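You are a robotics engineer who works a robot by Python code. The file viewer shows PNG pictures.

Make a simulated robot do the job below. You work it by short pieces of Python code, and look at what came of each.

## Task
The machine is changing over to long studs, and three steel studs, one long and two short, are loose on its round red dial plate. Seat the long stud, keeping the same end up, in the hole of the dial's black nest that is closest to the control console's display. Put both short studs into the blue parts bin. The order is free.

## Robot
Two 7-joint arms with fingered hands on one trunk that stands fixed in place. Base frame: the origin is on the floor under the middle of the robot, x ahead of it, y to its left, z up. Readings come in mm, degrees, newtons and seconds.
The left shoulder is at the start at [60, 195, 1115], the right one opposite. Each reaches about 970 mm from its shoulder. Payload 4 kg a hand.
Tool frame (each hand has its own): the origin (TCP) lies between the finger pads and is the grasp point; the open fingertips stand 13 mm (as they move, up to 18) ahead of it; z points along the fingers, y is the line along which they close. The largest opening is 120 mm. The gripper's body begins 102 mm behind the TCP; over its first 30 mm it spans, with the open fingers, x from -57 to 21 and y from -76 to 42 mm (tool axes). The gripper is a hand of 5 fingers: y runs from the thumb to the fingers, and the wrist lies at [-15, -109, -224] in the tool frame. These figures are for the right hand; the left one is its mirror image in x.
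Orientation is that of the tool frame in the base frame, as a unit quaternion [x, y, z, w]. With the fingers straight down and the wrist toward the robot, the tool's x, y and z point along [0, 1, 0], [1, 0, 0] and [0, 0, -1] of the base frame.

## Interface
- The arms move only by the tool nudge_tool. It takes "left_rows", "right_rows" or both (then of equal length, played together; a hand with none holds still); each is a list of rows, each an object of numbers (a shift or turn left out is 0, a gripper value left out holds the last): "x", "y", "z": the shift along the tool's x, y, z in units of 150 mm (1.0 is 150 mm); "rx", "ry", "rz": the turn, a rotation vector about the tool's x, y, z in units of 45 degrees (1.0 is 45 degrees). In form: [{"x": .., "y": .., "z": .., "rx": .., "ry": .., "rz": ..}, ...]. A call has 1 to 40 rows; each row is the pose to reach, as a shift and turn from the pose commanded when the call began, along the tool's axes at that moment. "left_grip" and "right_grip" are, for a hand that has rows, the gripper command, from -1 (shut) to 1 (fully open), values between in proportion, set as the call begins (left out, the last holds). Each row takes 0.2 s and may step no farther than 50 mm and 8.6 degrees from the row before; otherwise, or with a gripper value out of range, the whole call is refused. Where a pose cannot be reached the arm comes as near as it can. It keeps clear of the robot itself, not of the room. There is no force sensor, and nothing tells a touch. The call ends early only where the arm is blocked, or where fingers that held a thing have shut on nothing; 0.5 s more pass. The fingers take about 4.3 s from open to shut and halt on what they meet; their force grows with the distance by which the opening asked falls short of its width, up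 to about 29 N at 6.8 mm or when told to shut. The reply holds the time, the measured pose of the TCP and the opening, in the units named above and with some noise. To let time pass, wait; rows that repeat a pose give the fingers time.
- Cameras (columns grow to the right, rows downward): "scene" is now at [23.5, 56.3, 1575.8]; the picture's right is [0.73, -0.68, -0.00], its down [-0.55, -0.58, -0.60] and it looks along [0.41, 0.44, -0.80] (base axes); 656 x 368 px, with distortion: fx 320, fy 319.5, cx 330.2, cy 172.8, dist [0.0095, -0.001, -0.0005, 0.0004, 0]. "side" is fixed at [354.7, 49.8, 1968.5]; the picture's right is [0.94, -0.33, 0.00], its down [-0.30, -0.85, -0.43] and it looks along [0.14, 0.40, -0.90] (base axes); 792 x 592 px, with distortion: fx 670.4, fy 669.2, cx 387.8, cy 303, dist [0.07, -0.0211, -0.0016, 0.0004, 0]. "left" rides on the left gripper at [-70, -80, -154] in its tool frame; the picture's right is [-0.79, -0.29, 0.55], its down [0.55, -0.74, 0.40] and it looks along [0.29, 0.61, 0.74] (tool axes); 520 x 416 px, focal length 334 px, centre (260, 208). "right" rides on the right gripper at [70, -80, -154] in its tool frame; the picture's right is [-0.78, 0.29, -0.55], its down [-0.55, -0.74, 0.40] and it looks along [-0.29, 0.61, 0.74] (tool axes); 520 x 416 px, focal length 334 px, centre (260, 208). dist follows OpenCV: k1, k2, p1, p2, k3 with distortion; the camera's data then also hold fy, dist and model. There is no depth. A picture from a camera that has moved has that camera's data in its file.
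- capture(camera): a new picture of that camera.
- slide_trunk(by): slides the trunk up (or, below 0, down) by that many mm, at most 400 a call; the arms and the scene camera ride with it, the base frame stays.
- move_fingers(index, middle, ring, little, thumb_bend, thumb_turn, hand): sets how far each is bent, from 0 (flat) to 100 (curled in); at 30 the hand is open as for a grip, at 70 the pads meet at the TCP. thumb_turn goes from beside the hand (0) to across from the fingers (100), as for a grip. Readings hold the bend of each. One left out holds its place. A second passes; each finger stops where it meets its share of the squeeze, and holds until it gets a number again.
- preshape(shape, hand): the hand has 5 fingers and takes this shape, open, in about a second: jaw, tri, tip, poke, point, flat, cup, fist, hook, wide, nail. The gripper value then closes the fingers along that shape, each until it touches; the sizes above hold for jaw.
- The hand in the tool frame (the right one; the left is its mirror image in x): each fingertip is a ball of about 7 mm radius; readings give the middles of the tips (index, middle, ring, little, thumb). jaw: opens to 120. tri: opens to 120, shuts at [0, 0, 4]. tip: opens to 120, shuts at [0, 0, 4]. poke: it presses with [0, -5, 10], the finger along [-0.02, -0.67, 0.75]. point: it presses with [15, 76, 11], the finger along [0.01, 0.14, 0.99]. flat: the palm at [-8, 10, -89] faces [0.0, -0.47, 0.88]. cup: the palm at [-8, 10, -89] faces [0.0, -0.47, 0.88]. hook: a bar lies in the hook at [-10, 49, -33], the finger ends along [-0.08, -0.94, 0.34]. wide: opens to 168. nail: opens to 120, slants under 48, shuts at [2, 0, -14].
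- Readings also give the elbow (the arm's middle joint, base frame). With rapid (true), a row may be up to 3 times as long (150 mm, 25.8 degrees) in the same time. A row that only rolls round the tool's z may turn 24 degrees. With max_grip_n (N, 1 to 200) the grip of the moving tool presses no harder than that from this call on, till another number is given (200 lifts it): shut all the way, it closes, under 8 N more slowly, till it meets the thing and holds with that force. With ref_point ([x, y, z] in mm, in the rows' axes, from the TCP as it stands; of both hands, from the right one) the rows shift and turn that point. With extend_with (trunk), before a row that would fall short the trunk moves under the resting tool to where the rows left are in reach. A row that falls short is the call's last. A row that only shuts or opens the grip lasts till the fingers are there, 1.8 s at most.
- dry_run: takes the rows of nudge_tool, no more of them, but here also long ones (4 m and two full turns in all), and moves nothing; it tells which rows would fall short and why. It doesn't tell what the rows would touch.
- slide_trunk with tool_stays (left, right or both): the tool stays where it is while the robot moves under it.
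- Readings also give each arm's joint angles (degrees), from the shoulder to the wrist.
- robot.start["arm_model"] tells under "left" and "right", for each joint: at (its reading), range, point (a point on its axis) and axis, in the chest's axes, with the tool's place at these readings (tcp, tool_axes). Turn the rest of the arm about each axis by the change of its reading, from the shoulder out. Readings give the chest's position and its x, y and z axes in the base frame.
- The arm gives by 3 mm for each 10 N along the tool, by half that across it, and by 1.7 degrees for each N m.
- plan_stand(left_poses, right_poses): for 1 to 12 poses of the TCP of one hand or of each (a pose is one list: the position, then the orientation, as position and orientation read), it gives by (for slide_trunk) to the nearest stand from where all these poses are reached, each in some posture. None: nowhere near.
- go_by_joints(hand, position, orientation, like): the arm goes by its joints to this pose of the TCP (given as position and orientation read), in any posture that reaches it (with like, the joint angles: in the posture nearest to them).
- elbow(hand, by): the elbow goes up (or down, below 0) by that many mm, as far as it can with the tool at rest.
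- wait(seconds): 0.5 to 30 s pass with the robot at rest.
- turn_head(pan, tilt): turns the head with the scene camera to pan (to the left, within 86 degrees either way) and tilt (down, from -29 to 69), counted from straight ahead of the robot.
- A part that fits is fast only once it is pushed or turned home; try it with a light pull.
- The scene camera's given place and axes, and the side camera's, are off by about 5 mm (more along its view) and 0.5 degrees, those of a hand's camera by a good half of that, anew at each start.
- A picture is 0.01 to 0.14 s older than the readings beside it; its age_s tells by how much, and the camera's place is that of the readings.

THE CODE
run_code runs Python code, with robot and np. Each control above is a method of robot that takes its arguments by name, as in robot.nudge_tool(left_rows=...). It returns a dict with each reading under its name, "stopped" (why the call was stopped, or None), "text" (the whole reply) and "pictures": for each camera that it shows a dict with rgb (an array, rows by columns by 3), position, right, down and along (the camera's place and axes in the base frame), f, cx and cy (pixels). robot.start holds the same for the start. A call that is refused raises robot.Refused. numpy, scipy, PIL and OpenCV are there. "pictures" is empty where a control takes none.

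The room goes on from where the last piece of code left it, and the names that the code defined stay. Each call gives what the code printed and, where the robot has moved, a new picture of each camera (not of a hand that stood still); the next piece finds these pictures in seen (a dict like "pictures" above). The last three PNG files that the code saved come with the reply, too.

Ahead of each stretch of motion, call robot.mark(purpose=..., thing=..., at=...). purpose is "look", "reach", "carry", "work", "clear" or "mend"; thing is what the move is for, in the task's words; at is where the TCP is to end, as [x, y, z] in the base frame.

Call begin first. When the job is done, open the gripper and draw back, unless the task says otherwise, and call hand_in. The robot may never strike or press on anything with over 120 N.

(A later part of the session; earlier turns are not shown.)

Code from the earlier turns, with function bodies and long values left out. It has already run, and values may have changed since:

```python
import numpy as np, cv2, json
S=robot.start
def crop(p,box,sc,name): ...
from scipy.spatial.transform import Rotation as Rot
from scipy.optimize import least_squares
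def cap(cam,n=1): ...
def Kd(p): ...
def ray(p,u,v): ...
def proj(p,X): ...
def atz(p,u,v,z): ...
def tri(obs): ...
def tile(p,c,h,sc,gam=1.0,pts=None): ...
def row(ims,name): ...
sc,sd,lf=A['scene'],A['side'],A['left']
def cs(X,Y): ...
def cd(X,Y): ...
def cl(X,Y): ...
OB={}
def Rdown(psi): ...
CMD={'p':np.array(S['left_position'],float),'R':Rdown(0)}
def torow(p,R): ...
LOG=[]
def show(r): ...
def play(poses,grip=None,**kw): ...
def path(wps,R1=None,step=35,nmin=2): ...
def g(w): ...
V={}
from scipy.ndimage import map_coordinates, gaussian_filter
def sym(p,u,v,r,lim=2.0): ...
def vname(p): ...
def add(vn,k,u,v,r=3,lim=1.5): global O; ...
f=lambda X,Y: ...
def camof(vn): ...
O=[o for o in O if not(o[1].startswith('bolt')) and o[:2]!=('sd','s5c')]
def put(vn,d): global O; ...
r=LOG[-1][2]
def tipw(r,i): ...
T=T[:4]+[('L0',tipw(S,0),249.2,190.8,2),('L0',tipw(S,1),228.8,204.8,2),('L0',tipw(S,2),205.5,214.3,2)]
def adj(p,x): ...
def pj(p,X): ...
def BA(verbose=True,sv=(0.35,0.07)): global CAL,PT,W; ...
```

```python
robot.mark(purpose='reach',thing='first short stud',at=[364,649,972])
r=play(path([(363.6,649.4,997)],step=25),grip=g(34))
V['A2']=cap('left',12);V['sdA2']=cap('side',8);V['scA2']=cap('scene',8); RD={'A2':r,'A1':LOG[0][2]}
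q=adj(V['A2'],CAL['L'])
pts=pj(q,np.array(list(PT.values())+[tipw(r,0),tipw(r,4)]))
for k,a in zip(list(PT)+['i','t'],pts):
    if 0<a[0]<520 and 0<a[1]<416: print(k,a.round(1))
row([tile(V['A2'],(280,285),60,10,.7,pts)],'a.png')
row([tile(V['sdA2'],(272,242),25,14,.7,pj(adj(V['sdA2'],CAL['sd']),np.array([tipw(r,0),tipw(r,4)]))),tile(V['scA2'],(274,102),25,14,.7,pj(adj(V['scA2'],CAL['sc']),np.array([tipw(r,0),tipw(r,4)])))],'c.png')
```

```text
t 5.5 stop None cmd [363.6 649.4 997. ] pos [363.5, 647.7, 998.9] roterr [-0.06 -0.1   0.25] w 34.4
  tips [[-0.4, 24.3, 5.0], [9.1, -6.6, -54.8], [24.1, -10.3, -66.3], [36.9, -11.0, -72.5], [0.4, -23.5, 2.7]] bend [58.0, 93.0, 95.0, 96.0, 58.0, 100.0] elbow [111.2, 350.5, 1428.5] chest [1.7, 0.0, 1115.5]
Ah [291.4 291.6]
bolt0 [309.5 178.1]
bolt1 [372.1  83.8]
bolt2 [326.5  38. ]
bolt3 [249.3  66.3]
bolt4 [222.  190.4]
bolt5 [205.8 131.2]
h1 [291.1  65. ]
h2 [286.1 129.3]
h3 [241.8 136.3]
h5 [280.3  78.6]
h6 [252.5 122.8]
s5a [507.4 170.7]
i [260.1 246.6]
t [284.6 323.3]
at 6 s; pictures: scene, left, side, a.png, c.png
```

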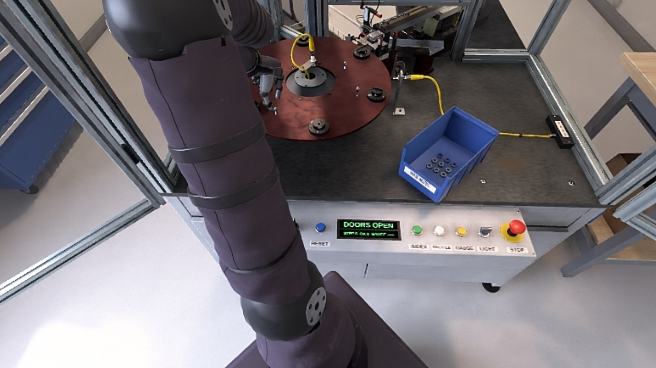

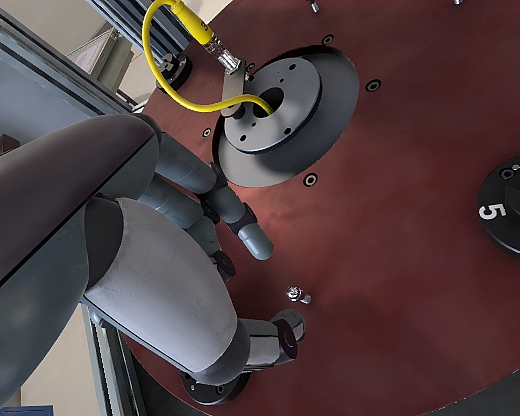

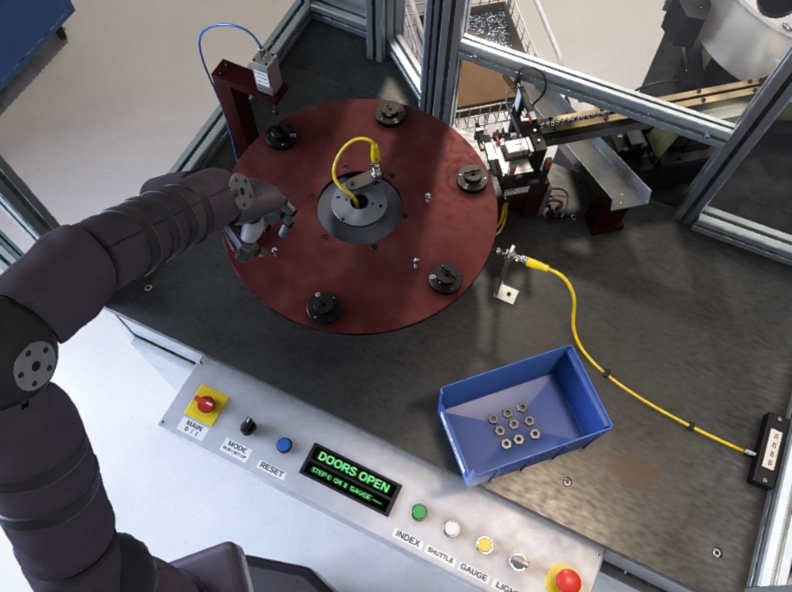

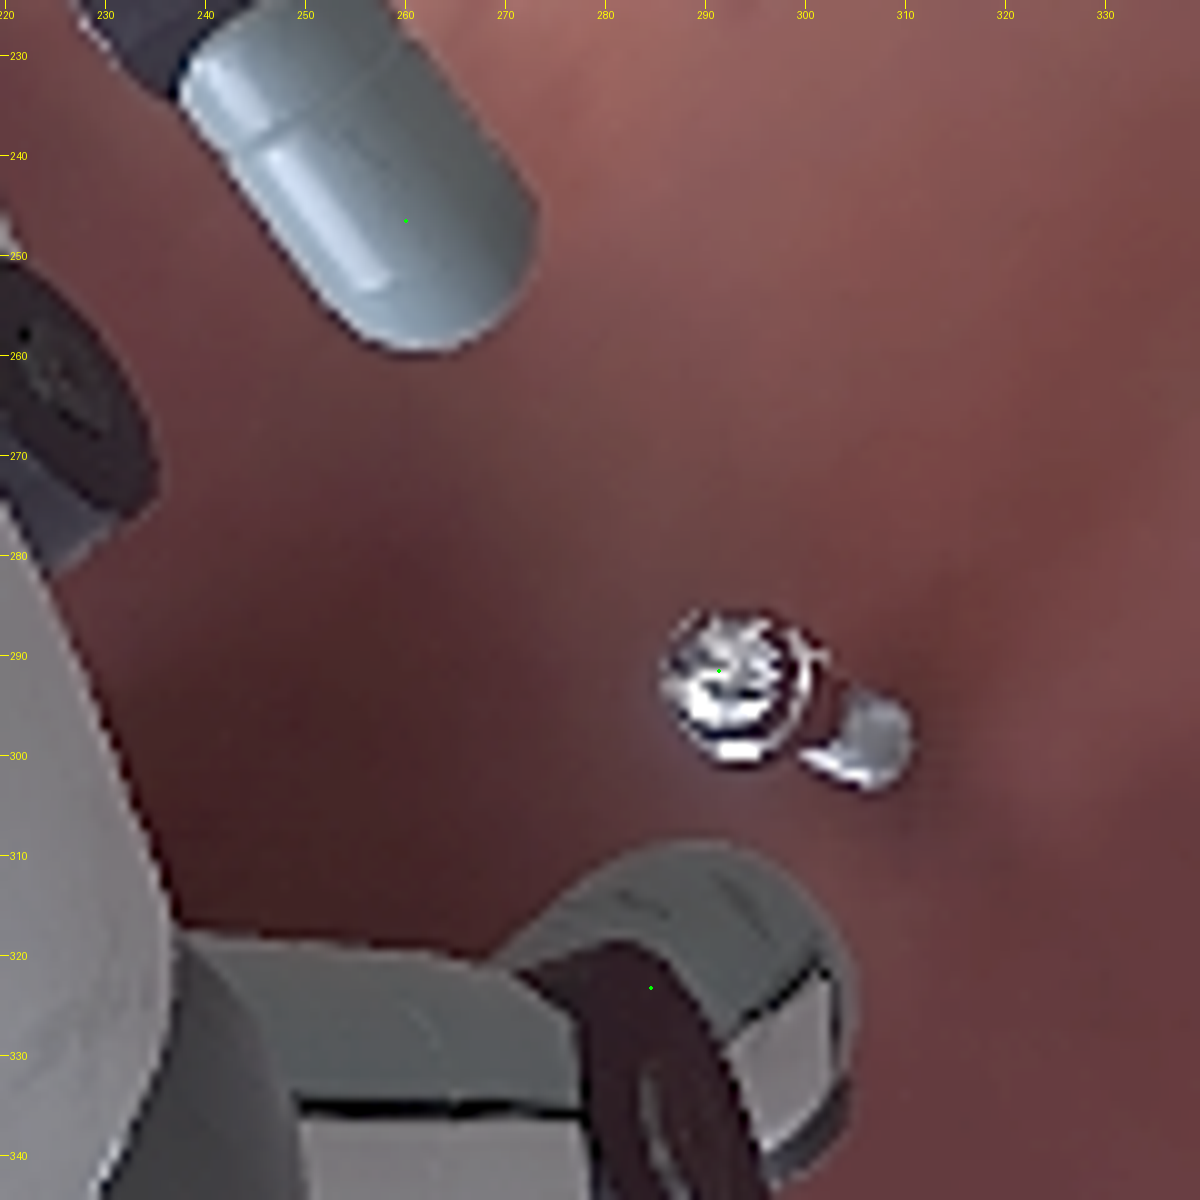

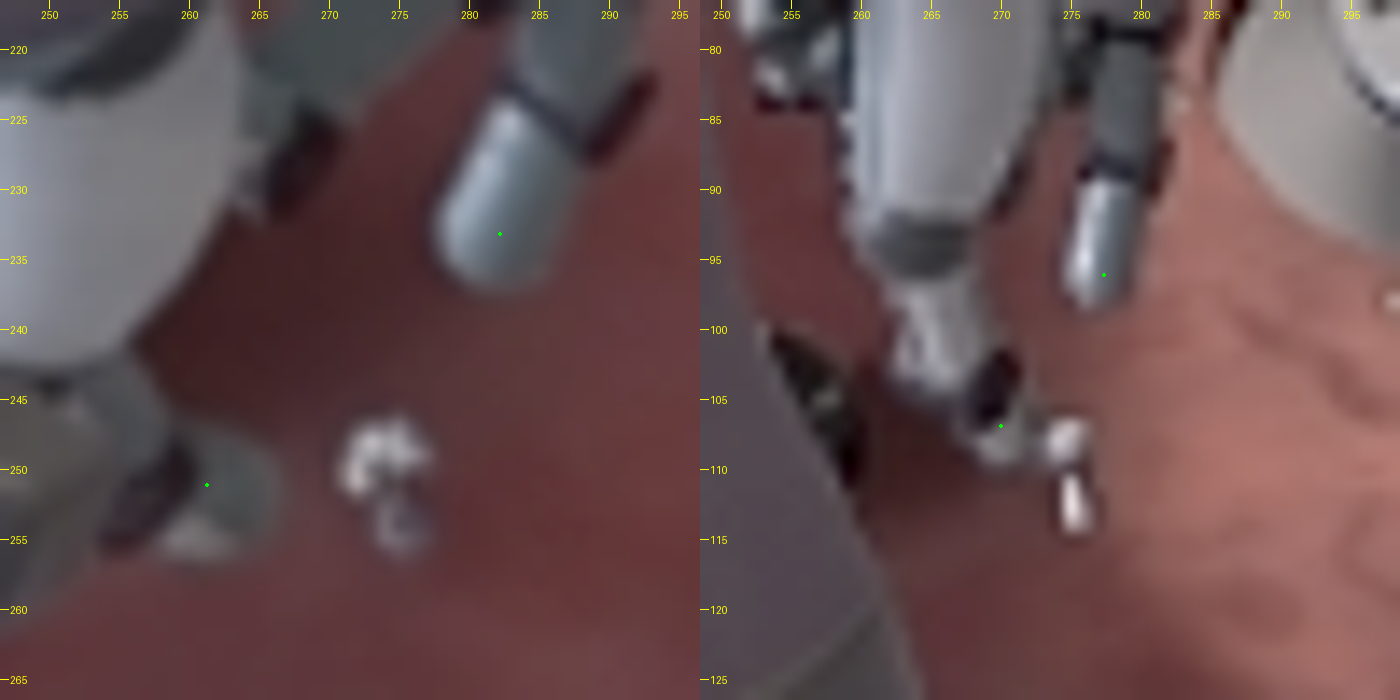

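```python
def dark(p,u,v,r,it=3):
    G=p['rgb'].astype(float).mean(2)
    for _ in range(it):
        xs=np.arange(-r,r+.01,.25);X,Y=np.meshgrid(xs,xs);m=X*X+Y*Y<=r*r
        I=map_coordinates(G,[v+Y[m],u+X[m]],order=1);th=(np.percentile(I,3)+np.percentile(I,85))/2
        w=np.clip(th-I,0,None)**.5;u+=(w*X[m]).sum()/w.sum();v+=(w*Y[m]).sum()/w.sum()
    return u,v
def auto(vn,keys,name='b.png'):
    q=adj(V[vn],CAL['L']);d={};ims=[]
    for k in keys:
        a=pj(q,PT[k])[0]
        if not(6<a[0]<514 and 6<a[1]<410): continue
        z=(PT[k]-q['position'])@q['along']; rm=3.0 if k[:4]=='bolt' else 2.4 if k[0]=='s' else 5 if k[:4]=='hole' else 3 if k in('h5','h6') else 6.5 if k[0]=='n' else 4.2
        d[k]=dark(V[vn],*a,rm*333.7/z); print(k,np.round(d[k],1),(np.array(d[k])-a).round(1)); ims.append(tile(V[vn],d[k],10,6,.6,d[k]))
    put(vn,d); row(ims,name)
auto('A2',['bolt0','bolt1','bolt2','bolt5','h1','h2','h3','h5','h6','s5a'])
put('A2',dict(Ah=(292.6,292.6),Ab=(306.3,298.8)));put('A1',dict(Ab=(319.6,305.8)));put('sdA1',dict(Ab=(275.1,254.6)));put('scA1',dict(Ab=(275.5,113.7)))
T+=[('A2',tipw(r,0),261.7,247.8,1.3),('A2',tipw(r,4),289.5,324.5,3),('sdA2',tipw(r,0),281.9,233,.8),('scA2',tipw(r,0),276.8,96,.7)]
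BA(False)
for k in ['Ah','Ab','Bh','Ch','hole5','bolt0']:print(k,PT[k].round(1))
def studpts(b,L,ax=(0,0,1),rs=3,rh=4.8,hh=1.5,hd=4.5,n=24):
    ax=np.array(ax,float);ax/=np.linalg.norm(ax);e1=np.cross(ax,[0,1,0]);e1/=np.linalg.norm(e1);e2=np.cross(ax,e1)
    t=np.linspace(0,2*np.pi,n,endpoint=False);c=np.outer(np.cos(t),e1)+np.outer(np.sin(t),e2);b=np.array(b,float)
    return np.vstack([b+rs*c,b+L*ax+rh*c,b+(L+hd)*ax])
z0=PT['bolt0'][2]+.5
Ab=np.r_[PT['Ab'][:2],z0];Bb=atz(W['A1'],442.7,61.3,z0);Cb=atz(W['A1'],324,54.8,z0);print(Ab,Bb,Cb)
row([tile(V['A2'],(298,295),18,14,.7,pj(W['A2'],studpts(Ab,18))),tile(V['A1'],(320,47),18,14,.7,pj(W['A1'],studpts(Cb,18))),tile(V['A1'],(440,48),18,14,.7,pj(W['A1'],studpts(Bb,26)))],'a.png')
```

```text
bolt0 [310.3 179.9] [0.8 1.7]
bolt1 [372.3  84.8] [0.2 1. ]
bolt2 [326.6  38.3] [0.1 0.3]
bolt5 [205.5 131.1] [-0.3 -0.2]
h1 [291.9  66.6] [0.8 1.5]
h2 [287.6 131.4] [1.5 2.1]
h3 [242.7 137.6] [0.9 1.3]
h5 [281.2  80. ] [0.9 1.4]
h6 [253.3 124. ] [0.8 1.3]
s5a [506.8 172. ] [-0.6  1.3]
sc [-0.36  1.25  5.32 -0.66 -0.24  0.06] +- [3.01 2.99 3.15 0.2  0.19 0.2 ]
sd [-0.9  -0.36  5.95 -0.11  0.15 -0.24] +- [3.67 3.3  3.45 0.17 0.19 0.2 ]
L [0.54 2.3  4.87 0.02 0.24 0.11] +- [0.68 0.6  1.72 0.14 0.16 0.17]
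 view A1 [-0.03  0.19  0.19 -0.02 -0.01  0.03] rms 0.23 []
 view A2 [-0.2  -0.19 -0.17 -0.    0.    0.02] rms 0.24 []
 view L0 [ 0.25  0.03  0.01  0.02  0.02 -0.05] rms 0.11 []
 view sc [-0.04 -0.01 -0.02  0.   -0.01 -0.01] rms 0.09 []
 view scA1 [ 0.01  0.02  0.02 -0.02 -0.01  0.01] rms 0.11 []
 view sd [ 0. -0. -0.  0.  0.  0.] rms 0.11 []
 view sdA1 [-0. -0.  0.  0.  0. -0.] rms 0.17 []
tips [('A1', array([0. , 0.2])), ('A1', array([1.2, 0.1])), ('sdA1', array([-0.2,  0.1])), ('scA1', array([ 0.3, -0.7])), ('L0', array([0.9, 0.8])), ('L0', array([1.3, 1.1])), ('L0', array([0.9, 1.9])), ('A2', array([-0.5, -0.4])), ('A2', array([-3.2,  0.1])), ('sdA2', array([-0.1,  0.3])), ('scA2', array([ 0.3, -0.1]))]
Ah [364.1 650.2 968.2]
Ab [364.4 650.9 947.9]
Bh [581.9 547.5 977.9]
Ch [649.  666.1 970.2]
hole5 [412.6 523.5 968.5]
bolt0 [453.4 655.8 948.5]
[364.42509765 650.92066814 948.97045868] [583.6596557  548.17960615 948.97045868] [649.93131376 666.71982627 948.97045868]
at 6 s; pictures: b.png, a.png
```

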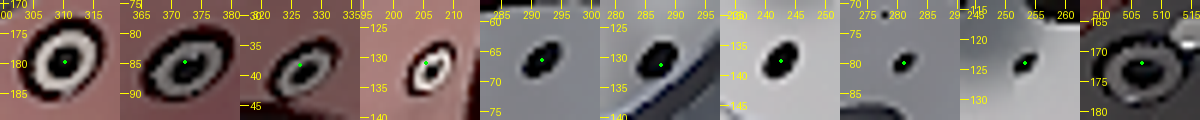

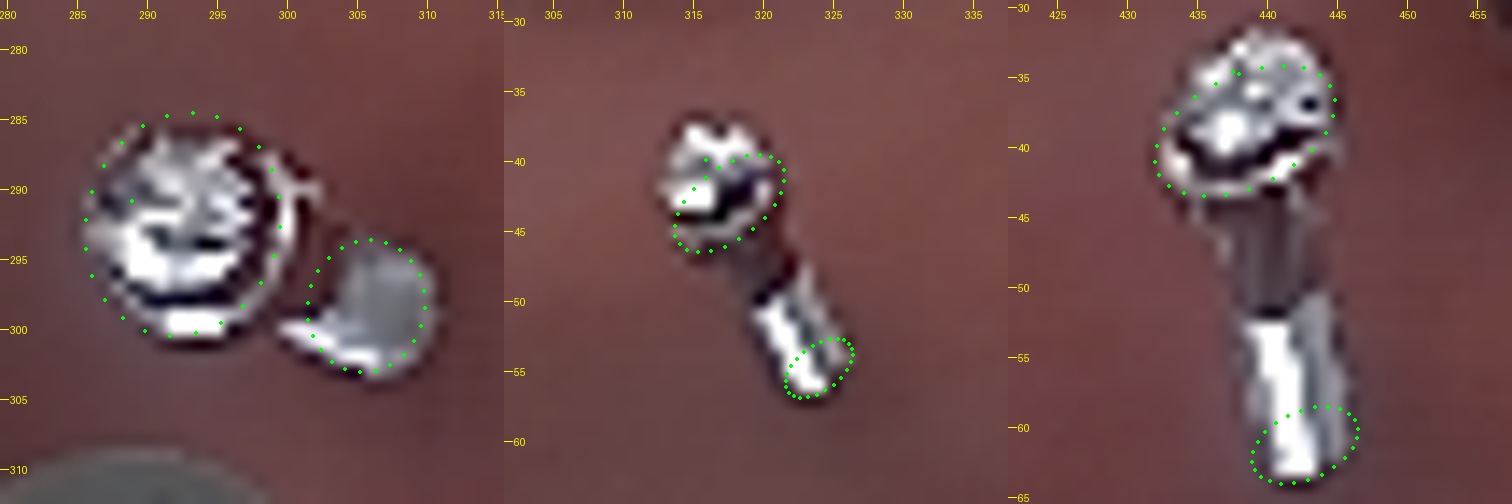

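```python
def off(): 
    c,_,r=LOG[-1]; return np.array(r['left_position'])-c
r=play(path([np.array([364.3,650.6,966])-off()],step=15),grip=g(24))
def snap(n,r):
    V[n]=cap('left',10);V['sd'+n]=cap('side',6);V['sc'+n]=cap('scene',6);RD[n]=r
snap('A3',r)
q=adj(V['A3'],CAL['L']);tp=np.array([tipw(r,0),tipw(r,4),(tipw(r,0)+tipw(r,4))/2])
row([tile(V['A3'],(280,285),50,12,.7,pj(q,np.vstack([studpts(Ab,18),tp])))],'a.png')
row([tile(V['sdA3'],(275,250),25,14,.7,pj(adj(V['sdA3'],CAL['sd']),tp)),tile(V['scA3'],(274,108),25,14,.7,pj(adj(V['scA3'],CAL['sc']),tp))],'c.png')
```

```text
t 6.7 stop None cmd [364.4 652.3 964.1] pos [363.4, 651.5, 965.4] roterr [0.  0.  0.1] w 22.5
  tips [[0.7, 18.6, 4.6], [8.1, -8.0, -55.4], [24.1, -10.3, -66.3], [36.9, -11.0, -72.5], [-0.9, -19.7, 4.5]] bend [62.0, 93.0, 95.0, 96.0, 63.0, 100.0] elbow [131.1, 366.3, 1415.8] chest [1.7, -0.1, 1115.4]
at 7 s; pictures: scene, left, side, a.png, c.png
```

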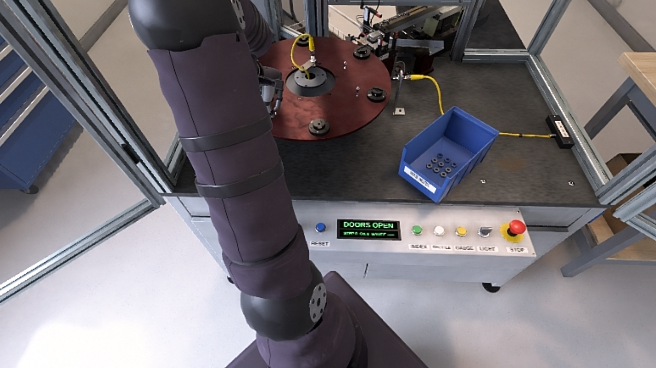

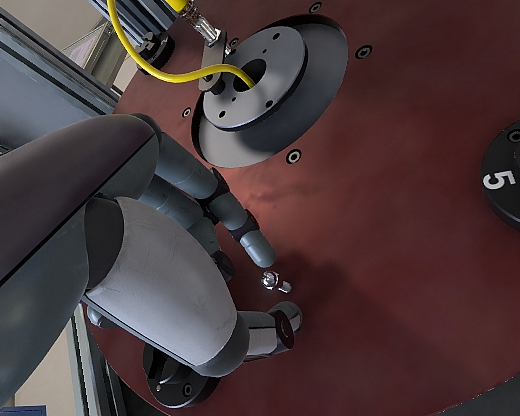

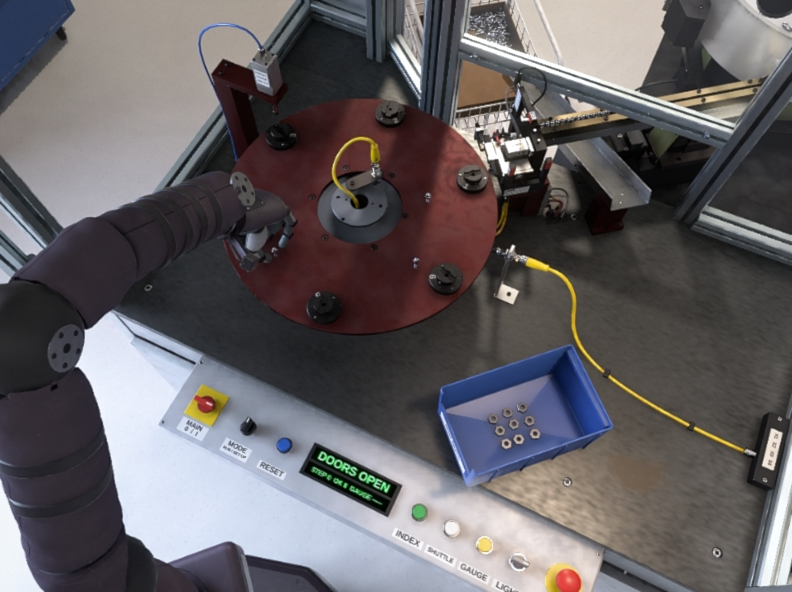

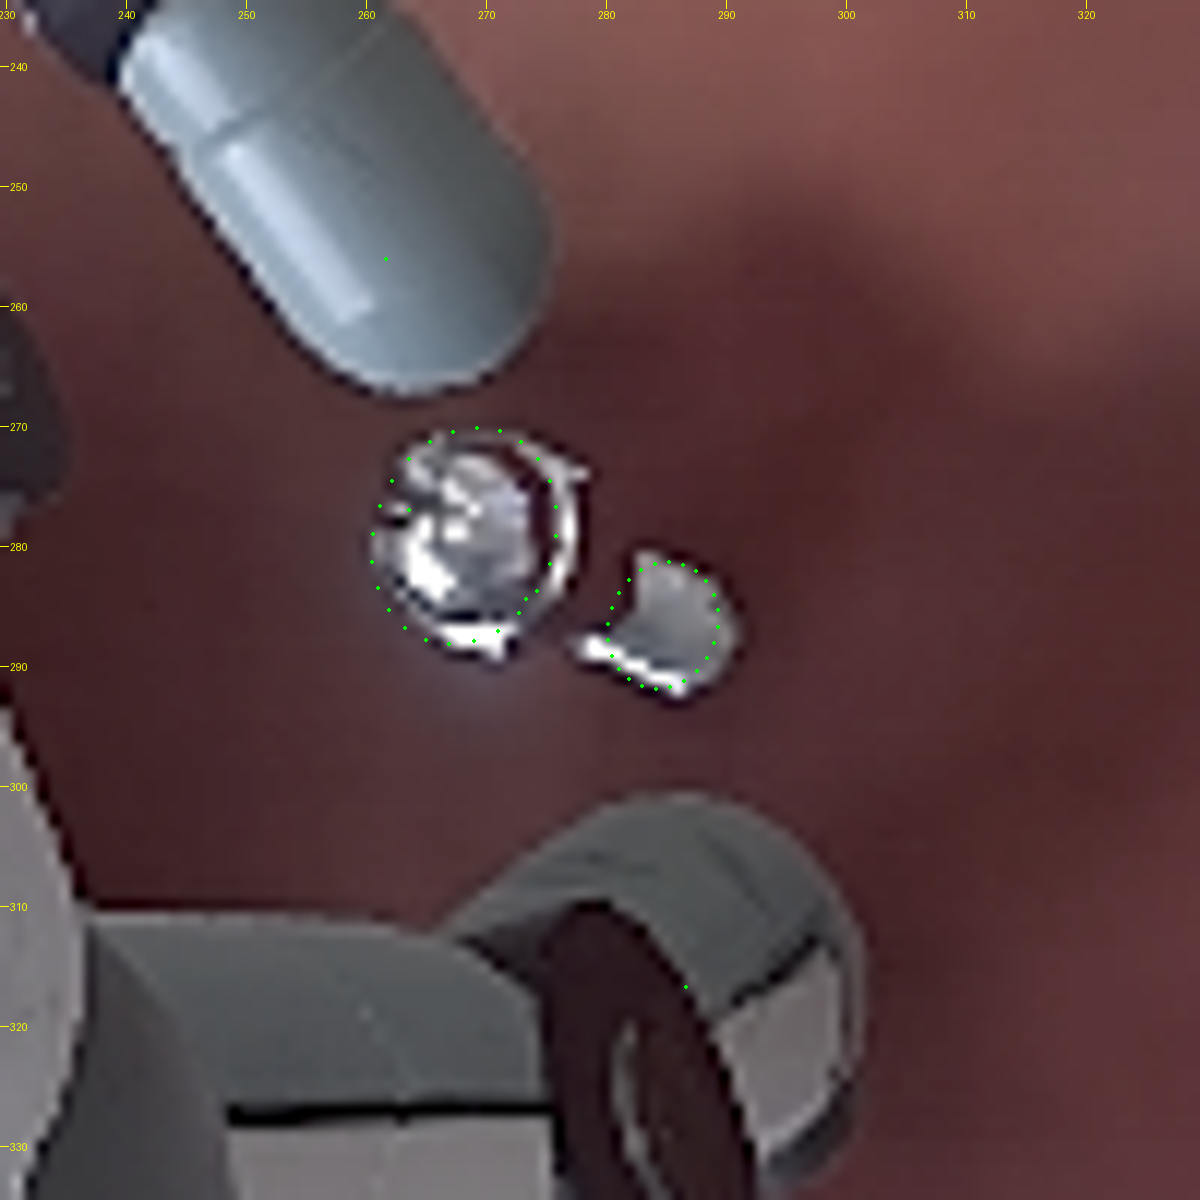

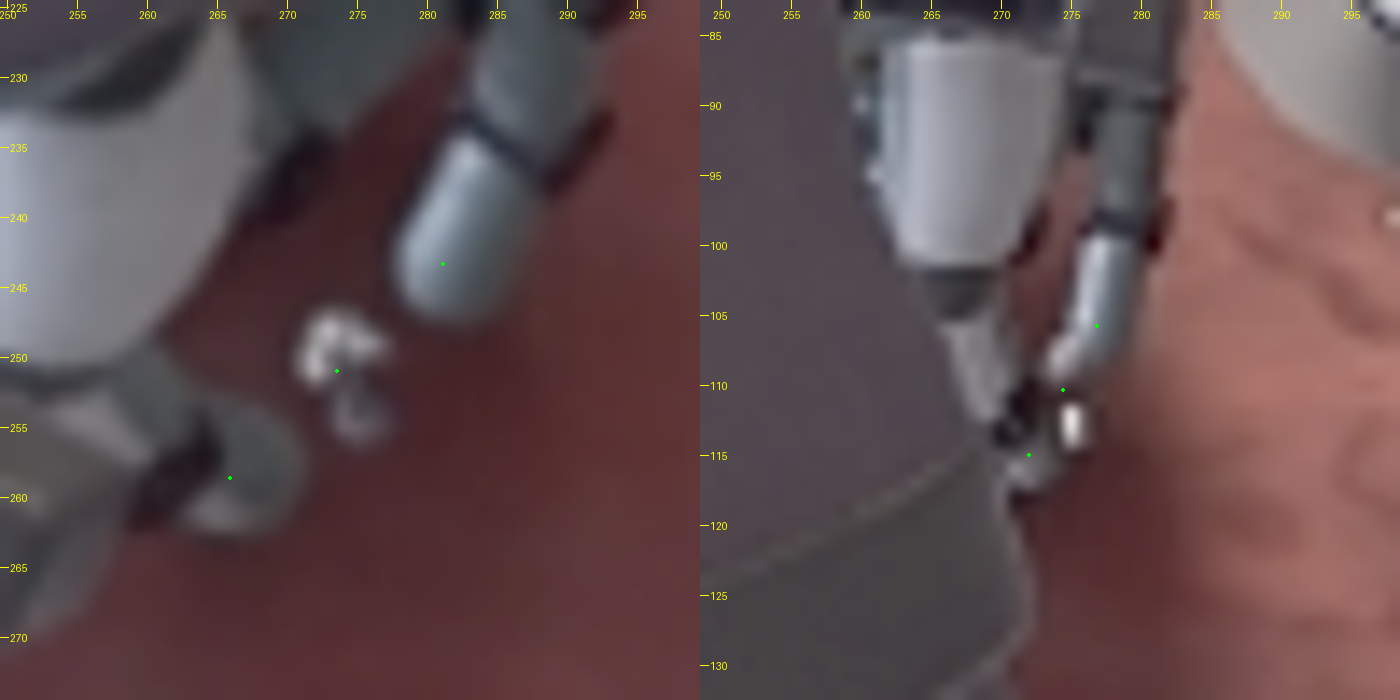

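```python
p1=CMD['p']+[1.0,-0.8,0]
r=play([(p1,CMD['R'])]*5,grip=-1,max_grip_n=7)
snap('A4',r)
def look(n,extra=None,c=(280,285)):
    r=RD[n];q=adj(V[n],CAL['L']);tp=np.array([tipw(r,0),tipw(r,4),(tipw(r,0)+tipw(r,4))/2])
    al=tp if extra is None else np.vstack([extra,tp])
    row([tile(V[n],c,45,12,.7,pj(q,al))],'a.png')
    a=pj(adj(V['sd'+n],CAL['sd']),tp);b=pj(adj(V['sc'+n],CAL['sc']),tp)
    row([tile(V['sd'+n],a[2],25,14,.7,a),tile(V['sc'+n],b[2],25,14,.7,b)],'c.png')
look('A4',studpts(Ab,18))
```

```text
t 8.3 stop None cmd [365.4 651.5 964.1] pos [364.2, 649.7, 965.4] roterr [0.  0.  0.1] w 1.0
  tips [[0.5, 7.0, 4.3], [8.0, -6.1, -62.8], [23.4, -9.0, -71.9], [36.5, -10.2, -78.1], [0.1, -8.1, 3.1]] bend [69.0, 96.0, 99.0, 99.0, 69.0, 100.0] elbow [131.1, 366.3, 1415.8] chest [1.7, 0.0, 1115.4]
at 8 s; pictures: scene, left, side, a.png, c.png
```

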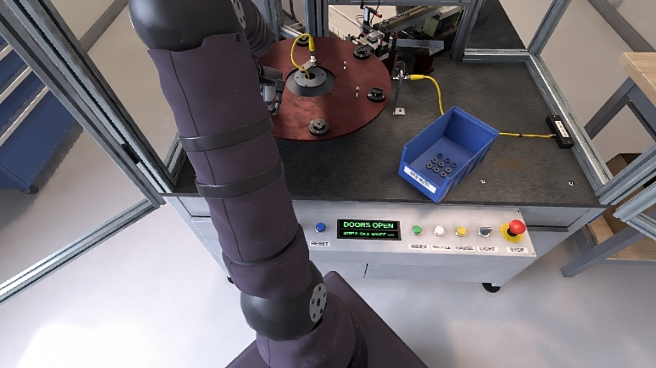

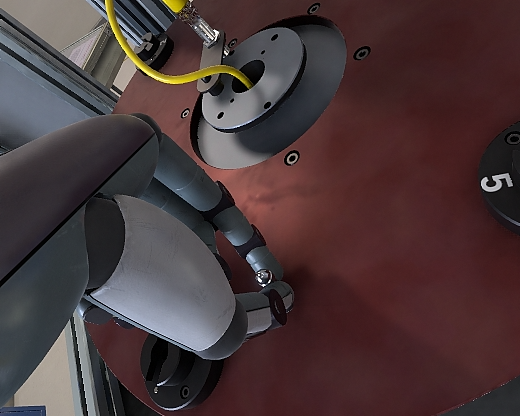

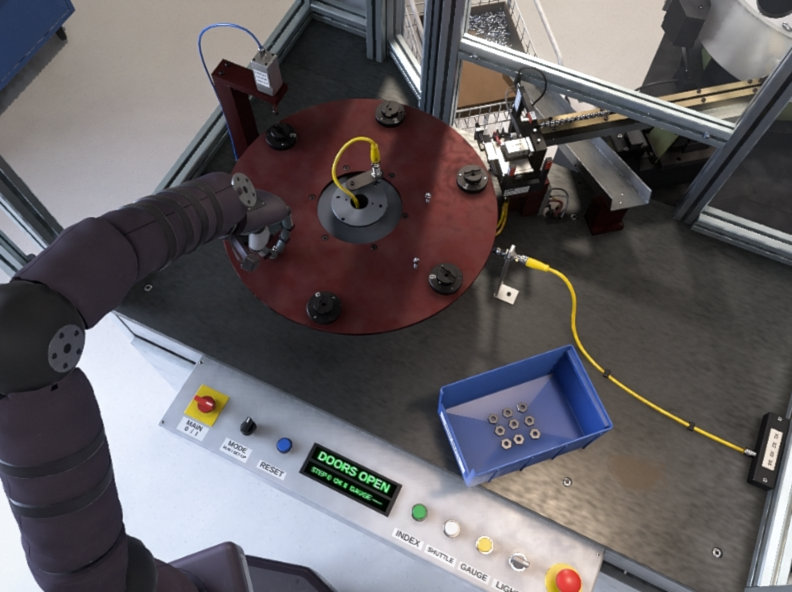

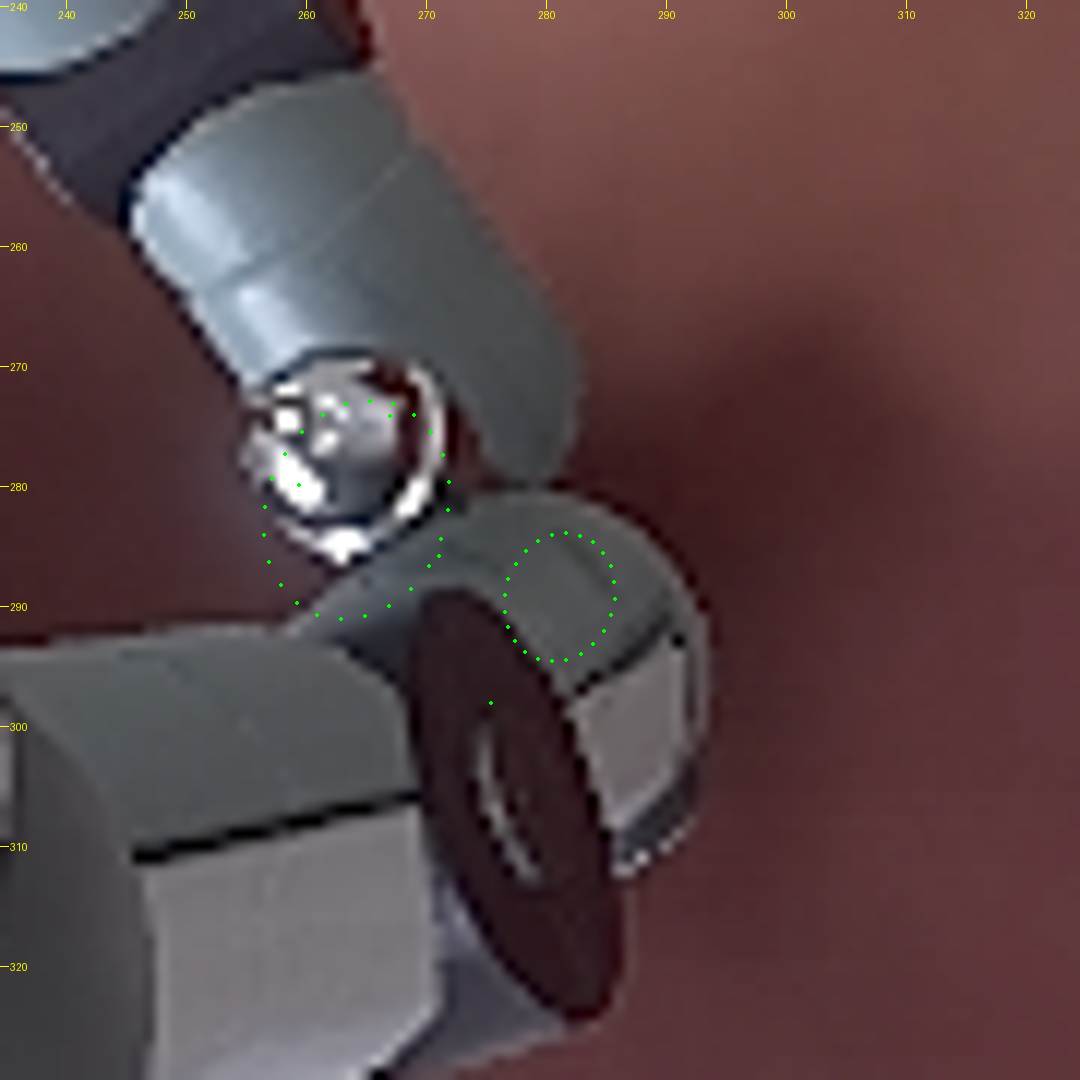

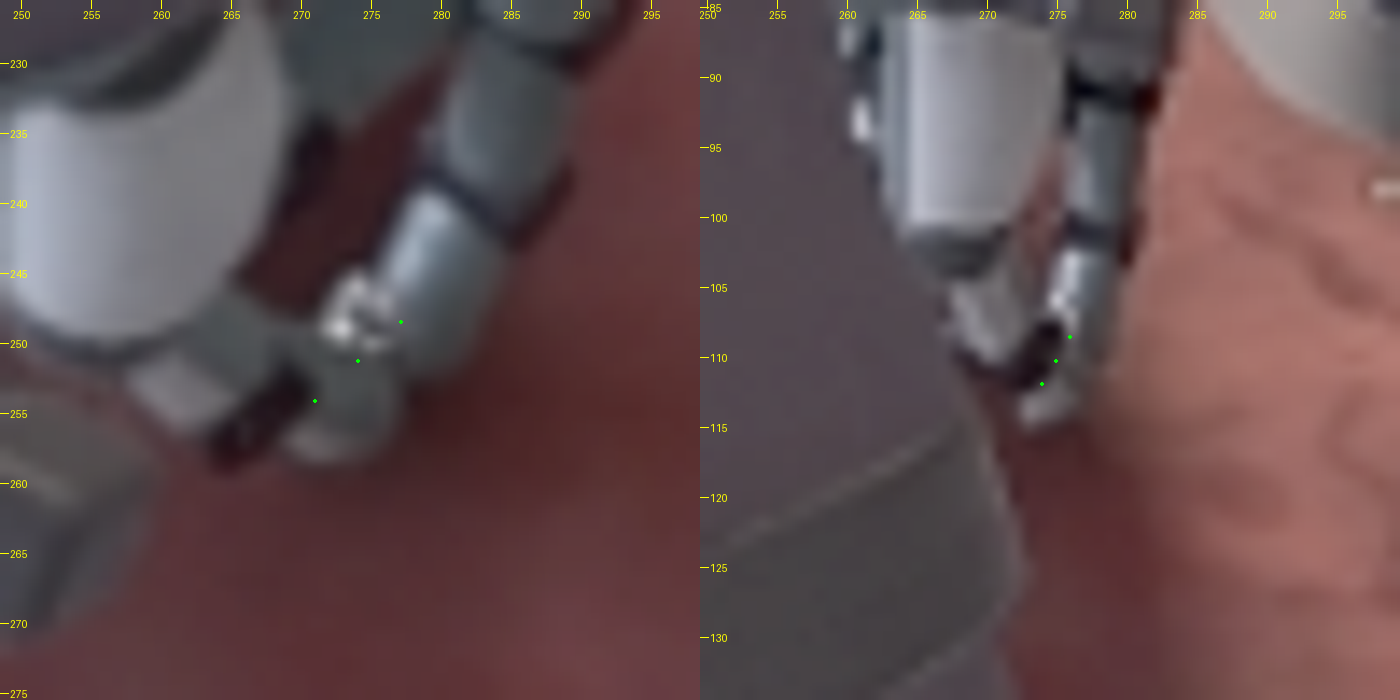

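```python
robot.mark(purpose='carry',thing='first short stud',at=[605,255,850])
p0=CMD['p'].copy()
ps=[(p0+[0,0,z],CMD['R']) for z in (4,12,24)]+[(p0+d,CMD['R']) for d in ([2,-6,40],[10,-28,54],[22,-60,61],[35,-95,63],[44,-119,63],[47,-127,63])]
r=play(ps)
snap('A5',r)
look('A5',PT['hole5'][None],c=(295,290))
```

```text
t 11.6 stop None cmd [ 412.4  524.5 1027.1] pos [410.5, 523.6, 1026.8] roterr [0.  0.  0.1] w 1.0
  tips [[0.5, 7.0, 4.3], [8.0, -5.0, -71.3], [23.9, -5.4, -78.9], [38.0, -7.1, -83.7], [0.1, -8.1, 3.1]] bend [69.0, 100.0, 100.0, 100.0, 69.0, 100.0] elbow [48.2, 312.5, 1450.5] chest [1.6, -0.4, 1115.4]
at 12 s; pictures: scene, left, side, a.png, c.png
```

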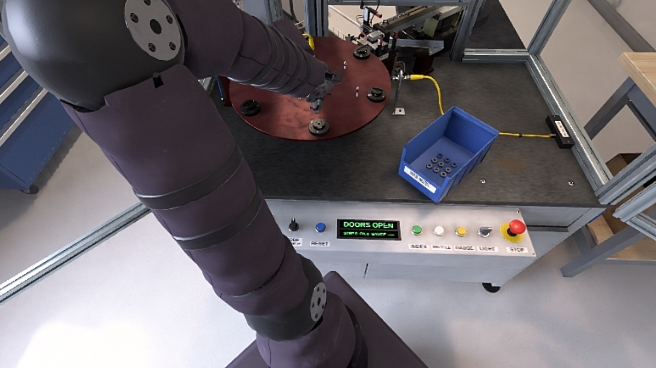

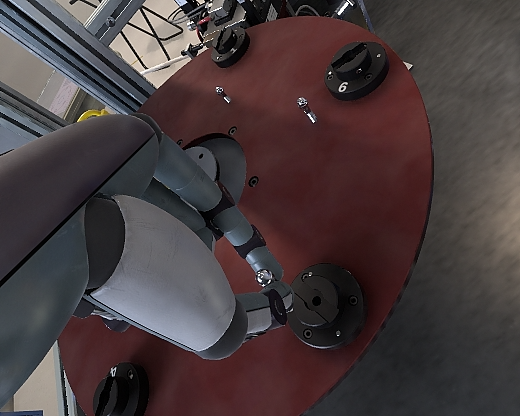

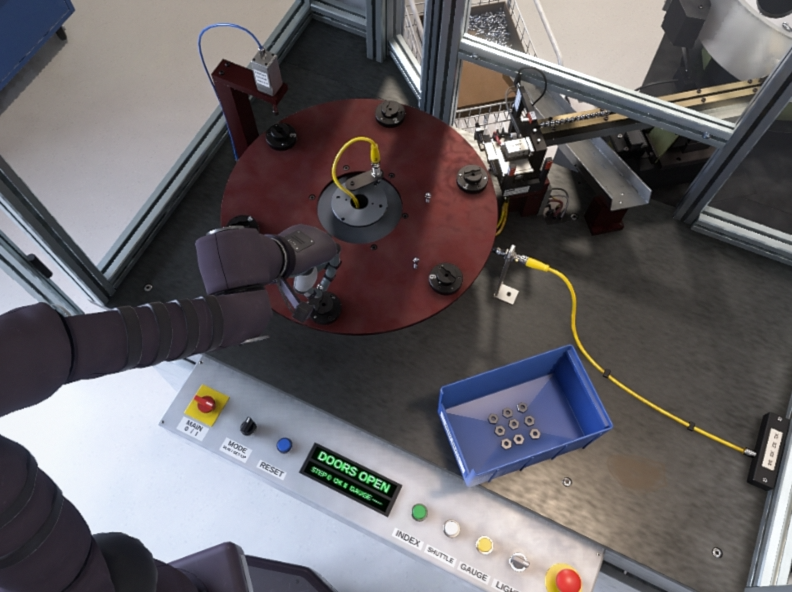

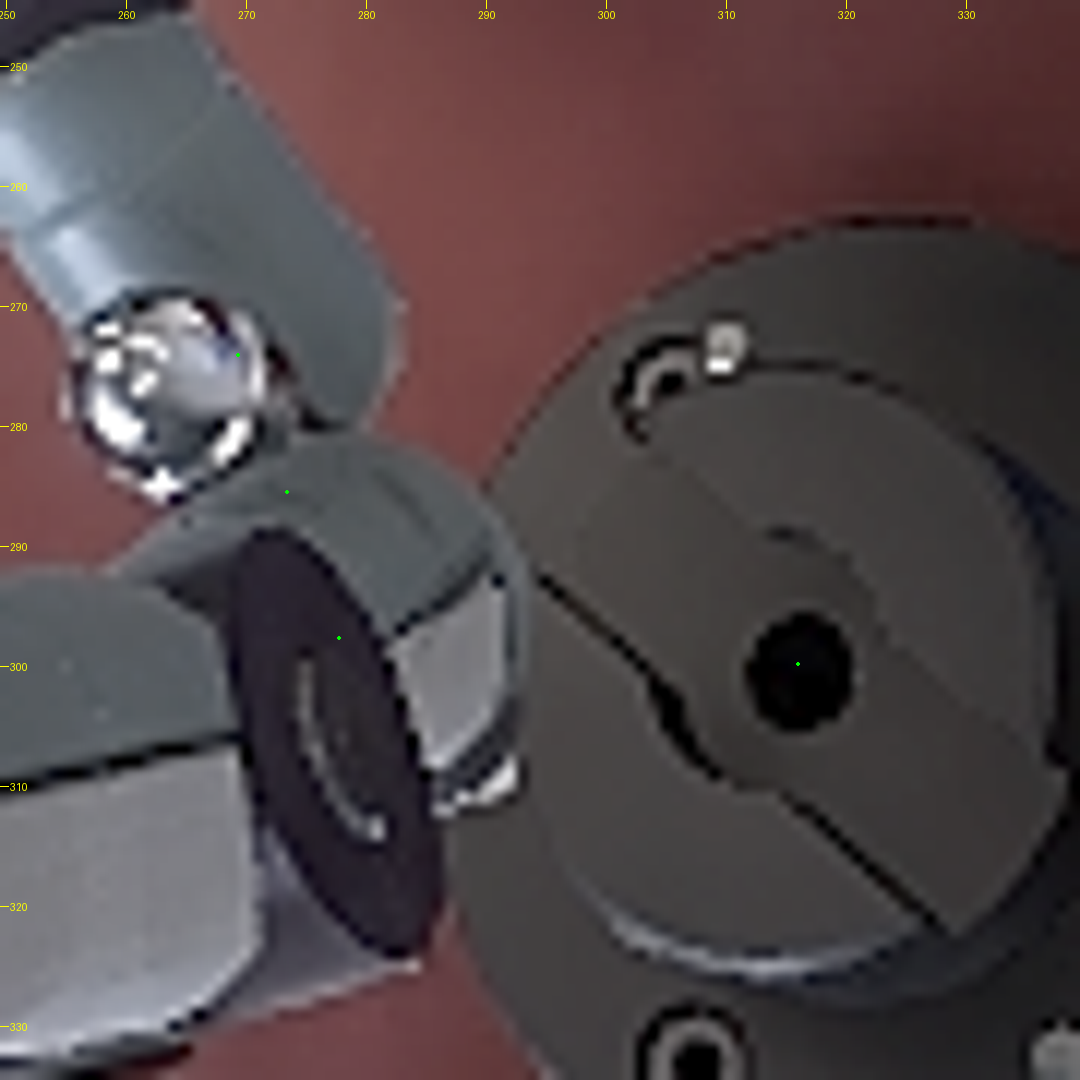

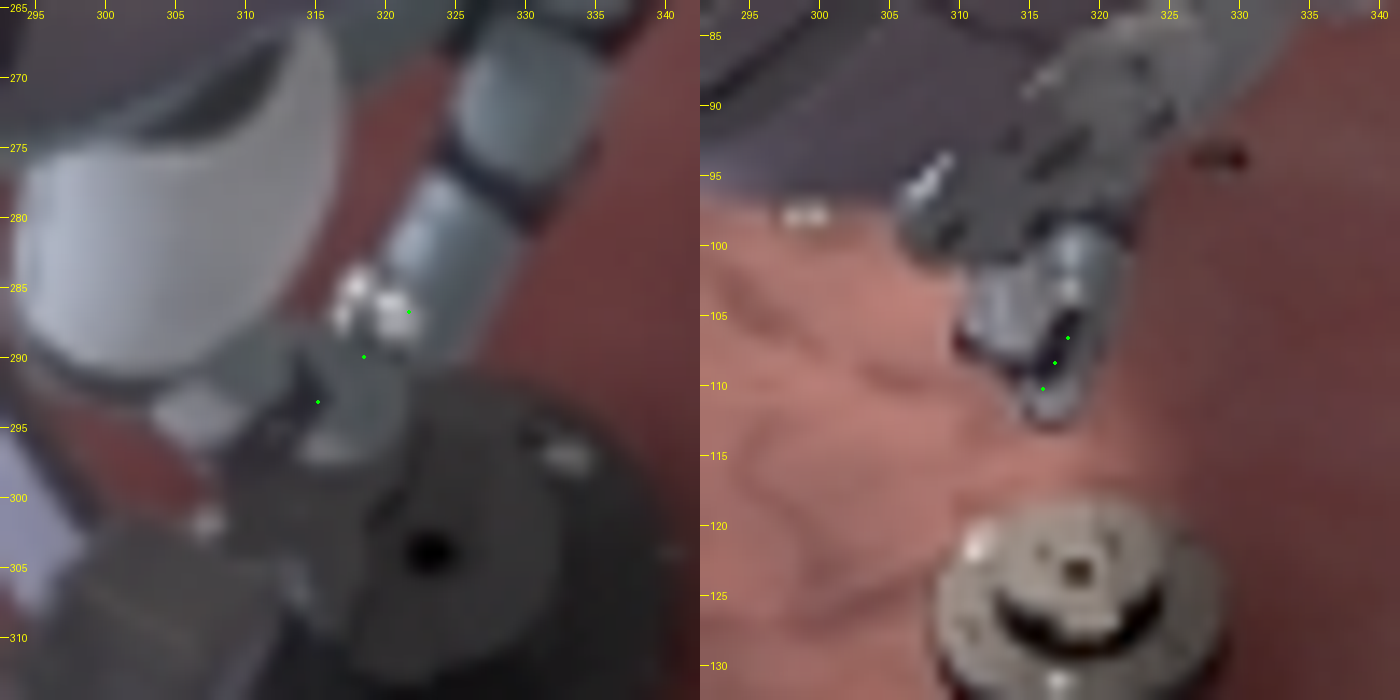

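```python
auto('A3',['bolt0','bolt1','bolt2','h1','h2','h3','h5','h6'],'a.png')
auto('A4',['bolt0','bolt1','bolt2','h1','h2','h3','h5','h6'],'b.png')
auto('A5',['bolt1','bolt2','h1','hole5','s5b','s5c'],'c.png')
put('A3',dict(Ah=(268.6,279.4),Ab=(285.8,287.0)))
O=[o for o in O if o[:2] not in [('A2','bolt5')]]
BA(False)
for k in ['Ah','Ab','Bh','Ch','hole5','bolt0','n5']:print(k,PT[k].round(1))
for k in ['binBL','binBR','binFL','binFR']:
    print(k,tri([(W[vname(p)],u,v) for p,u,v in OB[k]]))
def w(o): return (W[vname(o[0])],o[1],o[2])
print('floor BL',tri([w(cs(510,368)),w(cd(797,262))]))
print('front lip L',tri([w(cs(195,575)),w(cd(132,445)),w(cl(592,972))]))
print('front lip R',tri([w(cs(485,785)),w(cl(1048,690))]))
print('floor FL',atz(*w(cd(155,490)),815))
print('head held',tri([(W['A4'],263.3,277.3),(adj(V['sdA4'],CAL['sd']),274.6,247.7)]))
def Mof(p): return np.stack([p['right'],p['down'],p['along']],1)
for n in ['A1','A2','A3','A4','A5']:
    r=RD[n];R=Rot.from_quat(r['left_orientation']);c=[l[0] for l in LOG if l[2] is r][0]
    print(n,R.inv().apply(V[n]['position']-r['left_position']).round(1),R.inv().apply(V[n]['position']-c).round(1),R.inv().apply(W[n]['position']-c).round(1),R.inv().apply(V[n]['along']).round(4))
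```

```text
bolt0 [293.5 156.6] [0.5 0.9]
bolt1 [362.5  51.6] [-0.2  1. ]
h1 [275.7  35.9] [0.3 0.6]
h2 [269.9 104.9] [1.3 1.3]
h3 [221.7 113.8] [0.3 0.5]
h5 [264.2  50.7] [0.4 0.5]
h6 [233.3  98.7] [0.3 0.5]
bolt0 [291.5 157.7] [1.4 0.6]
bolt1 [360.5  52.1] [0.2 0.7]
bolt2 [312.9   7.2] [0.7 1.1]
h1 [274.2  37. ] [1.2 1.3]
h2 [267.9 106.1] [2.2 1.6]
h3 [220.1 114.9] [1.5 0.8]
h5 [262.5  51.8] [1.3 1.2]
h6 [231.6 100. ] [1.4 1. ]
bolt1 [253.1 181.2] [0.3 0.5]
bolt2 [231.6 130.2] [-0.3  0.3]
h1 [200.6 155.7] [-0.2  0.6]
hole5 [316.2 300.6] [0.2 0.8]
s5b [307.7 333.3] [0.4 0.6]
s5c [351.8 300.3] [-0.6  1.1]
sc [-0.75  1.29  3.95 -0.7  -0.21  0.11] +- [2.95 2.93 2.98 0.19 0.18 0.18]
sd [-1.81 -1.19  4.21 -0.16  0.21 -0.19] +- [3.57 3.26 3.09 0.17 0.18 0.17]
L [0.43 2.22 4.49 0.05 0.25 0.18] +- [0.58 0.52 1.63 0.12 0.14 0.15]
 view A1 [ 0.    0.25  0.41 -0.05  0.01  0.02] rms 0.24 []
 view A2 [ 0.   -0.08  0.06 -0.02 -0.01  0.03] rms 0.15 []
 view A3 [-0.11 -0.04 -0.13 -0.    0.01 -0.01] rms 0.14 []
 view A4 [-0.39  0.05 -0.37  0.04 -0.09  0.03] rms 0.21 []
 view A5 [ 0.14 -0.23  0.09  0.02  0.04  0.  ] rms 0.15 []
 view L0 [ 0.34  0.08 -0.02  0.01  0.05 -0.07] rms 0.12 []
 view sc [-0.04 -0.   -0.02 -0.   -0.02 -0.01] rms 0.09 []
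 view scA1 [ 0.01  0.02  0.02 -0.02 -0.01  0.01] rms 0.12 []
 view sd [-0.  0. -0. -0. -0.  0.] rms 0.11 []
 view sdA1 [ 0. -0.  0.  0.  0. -0.] rms 0.22 [('h2', array([0.8, 0.2]))]
tips [('A1', array([0. , 0.3])), ('A1', array([1.2, 0. ])), ('sdA1', array([-0.2,  0.1])), ('scA1', array([ 0.2, -0.7])), ('L0', array([0.7, 1.1])), ('L0', array([1.2, 1.4])), ('L0', array([0.8, 2.1])), ('A2', array([-0.6, -0.4])), ('A2', array([-3.2, -0.1])), ('sdA2', array([-0.1,  0.3])), ('scA2', array([ 0.3, -0.1]))]
Ah [364.2 650.5 967.5]
Ab [364.4 650.8 948.2]
Bh [582.2 547.3 977.6]
Ch [649.7 666.  969.7]
hole5 [412.6 523.4 968.1]
bolt0 [453.7 656.  947.8]
n5 [668.7 267.6 811.7]
binBL (array([782.02376   , 338.68378602, 922.25607906]), [array([0.2, 0.2]), array([-0.2, -0.3]), array([-0.1, -0.1])])
binBR (array([781.58597674, 192.53026968, 923.16438446]), [array([ 0.2, -0.1]), array([-0. , -0.3]), array([0.2, 0.2])])
binFL (array([551.70942185, 339.18173605, 923.20924374]), [array([-0.1, -0.1]), array([ 0.3, -0.1]), array([0.4, 0.2])])
binFR (array([549.71856092, 193.31224042, 926.08328065]), [array([0.9, 0. ]), array([-0.1, -1.3]), array([0.9, 1.1])])
floor BL (array([773.57900033, 330.34129471, 806.90841404]), [array([0.1, 0.1]), array([-0.1, -0.2])])
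front lip L (array([552.80260017, 327.49129976, 866.3824755 ]), [array([-0.2, -0.1]), array([0.2, 0.2]), array([ 0. , -0.2])])
front lip R (array([550.38579835, 203.95609666, 871.4608554 ]), [array([ 0.2, -0.1]), array([0.1, 0.4])])
floor FL [563.3125929 325.9118399 815.       ]
head held (array([366.36821518, 651.3735635 , 969.37717623]), [array([-0.3,  0.1]), array([0.1, 0.1])])
A1 [ -69.8  -80.  -154.8] [ -71.3  -80.1 -156.2] [ -68.9  -79.  -151.3] [0.2853 0.6133 0.7365]
A2 [ -70.1  -80.  -153.4] [ -71.5  -80.9 -155.3] [ -69.4  -79.8 -150.8] [0.2856 0.6147 0.7352]
A3 [ -70.5  -79.4 -154.4] [ -70.7  -80.7 -155.7] [ -68.5  -79.7 -151.4] [0.2857 0.6113 0.7381]
A4 [ -70.5  -78.  -152.9] [ -71.5  -79.9 -154.2] [ -69.1  -79.1 -150.2] [0.286  0.6102 0.7388]
A5 [ -70.3  -79.2 -155.7] [ -70.1  -81.3 -155.4] [ -68.1  -80.1 -150.9] [0.2848 0.6118 0.7379]
at 12 s; pictures: a.png, b.png, c.png
```

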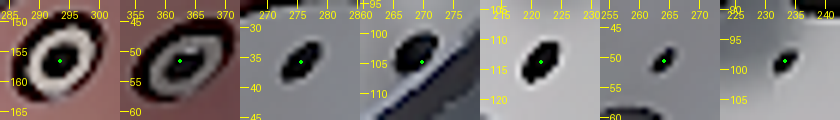

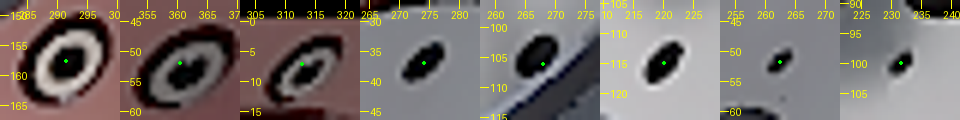

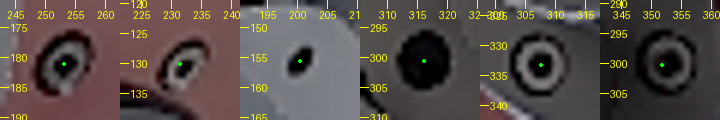

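```python
Rn=Rot.from_quat(RD['A5']['left_orientation'])
MT=np.mean([Rot.from_quat(RD[n]['left_orientation']).inv().as_matrix()@Mof(W[n]) for n in ['A1','A2','A3','A4','A5']],0)
CT=np.mean([Rot.from_quat(RD[n]['left_orientation']).inv().apply(W[n]['position']-RD[n]['left_position']) for n in ['A1','A2','A3','A4','A5']],0)
print(CT,MT)
def toolpose(q):
    R=Rot.from_matrix(Mof(q)@MT.T);return q['position']-R.apply(CT),R
def intool(n,X):
    p,R=toolpose(W[n]);return R.inv().apply(X-p)
def others(n): return adj(V['sd'+n],CAL['sd']),adj(V['sc'+n],CAL['sc'])
a,b=others('A3')
X,e=tri([(W['A3'],282.5,327),(a,261.5,258.5),(b,271,112.3)]);print('thumb IP disc',intool('A3',X),e)
X,e=tri([(W['A3'],286,316),(a,266.4,258),(b,272.3,115)]);print('thumb tip',intool('A3',X),e)
X,e=tri([(W['A3'],263.6,255.2),(a,282.2,243.3),(b,277,105.7)]);print('index tip',intool('A3',X),e)
print('head',intool('A4',np.array([366.37,651.37,969.38])))
row([tile(V['A3'],(255,275),85,7,.6)],'a.png')
row([tile(V['sdA3'],(272,245),24,16,.6),tile(V['sdA4'],(272,245),24,16,.6)],'b.png')
row([tile(V['A4'],(255,275),85,7,.6)],'c.png')
```

```text
[ -68.01915862  -78.2889652  -149.83007165] [[-0.78445127  0.55252025  0.28169751]
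 [-0.29680815 -0.73328127  0.61171932]
 [ 0.54455243  0.39625283  0.73921744]]
thumb IP disc [ -5.56864897 -29.8877313  -15.7867706 ] [array([-0.5, -0.1]), array([0. , 0.1]), array([-0., -0.])]
thumb tip [  0.17219712 -17.62830226   6.36293219] [array([ 0.3, -1. ]), array([0. , 0.2]), array([-0.2, -0.1])]
index tip [ 1.01970918 20.90663517  6.90671793] [array([-0.6, -0.4]), array([-0.2, -0.1]), array([0.2, 0.1])]
head [ 0.27921356  1.78753301 -4.91330582]
at 12 s; pictures: a.png, b.png, c.png
```

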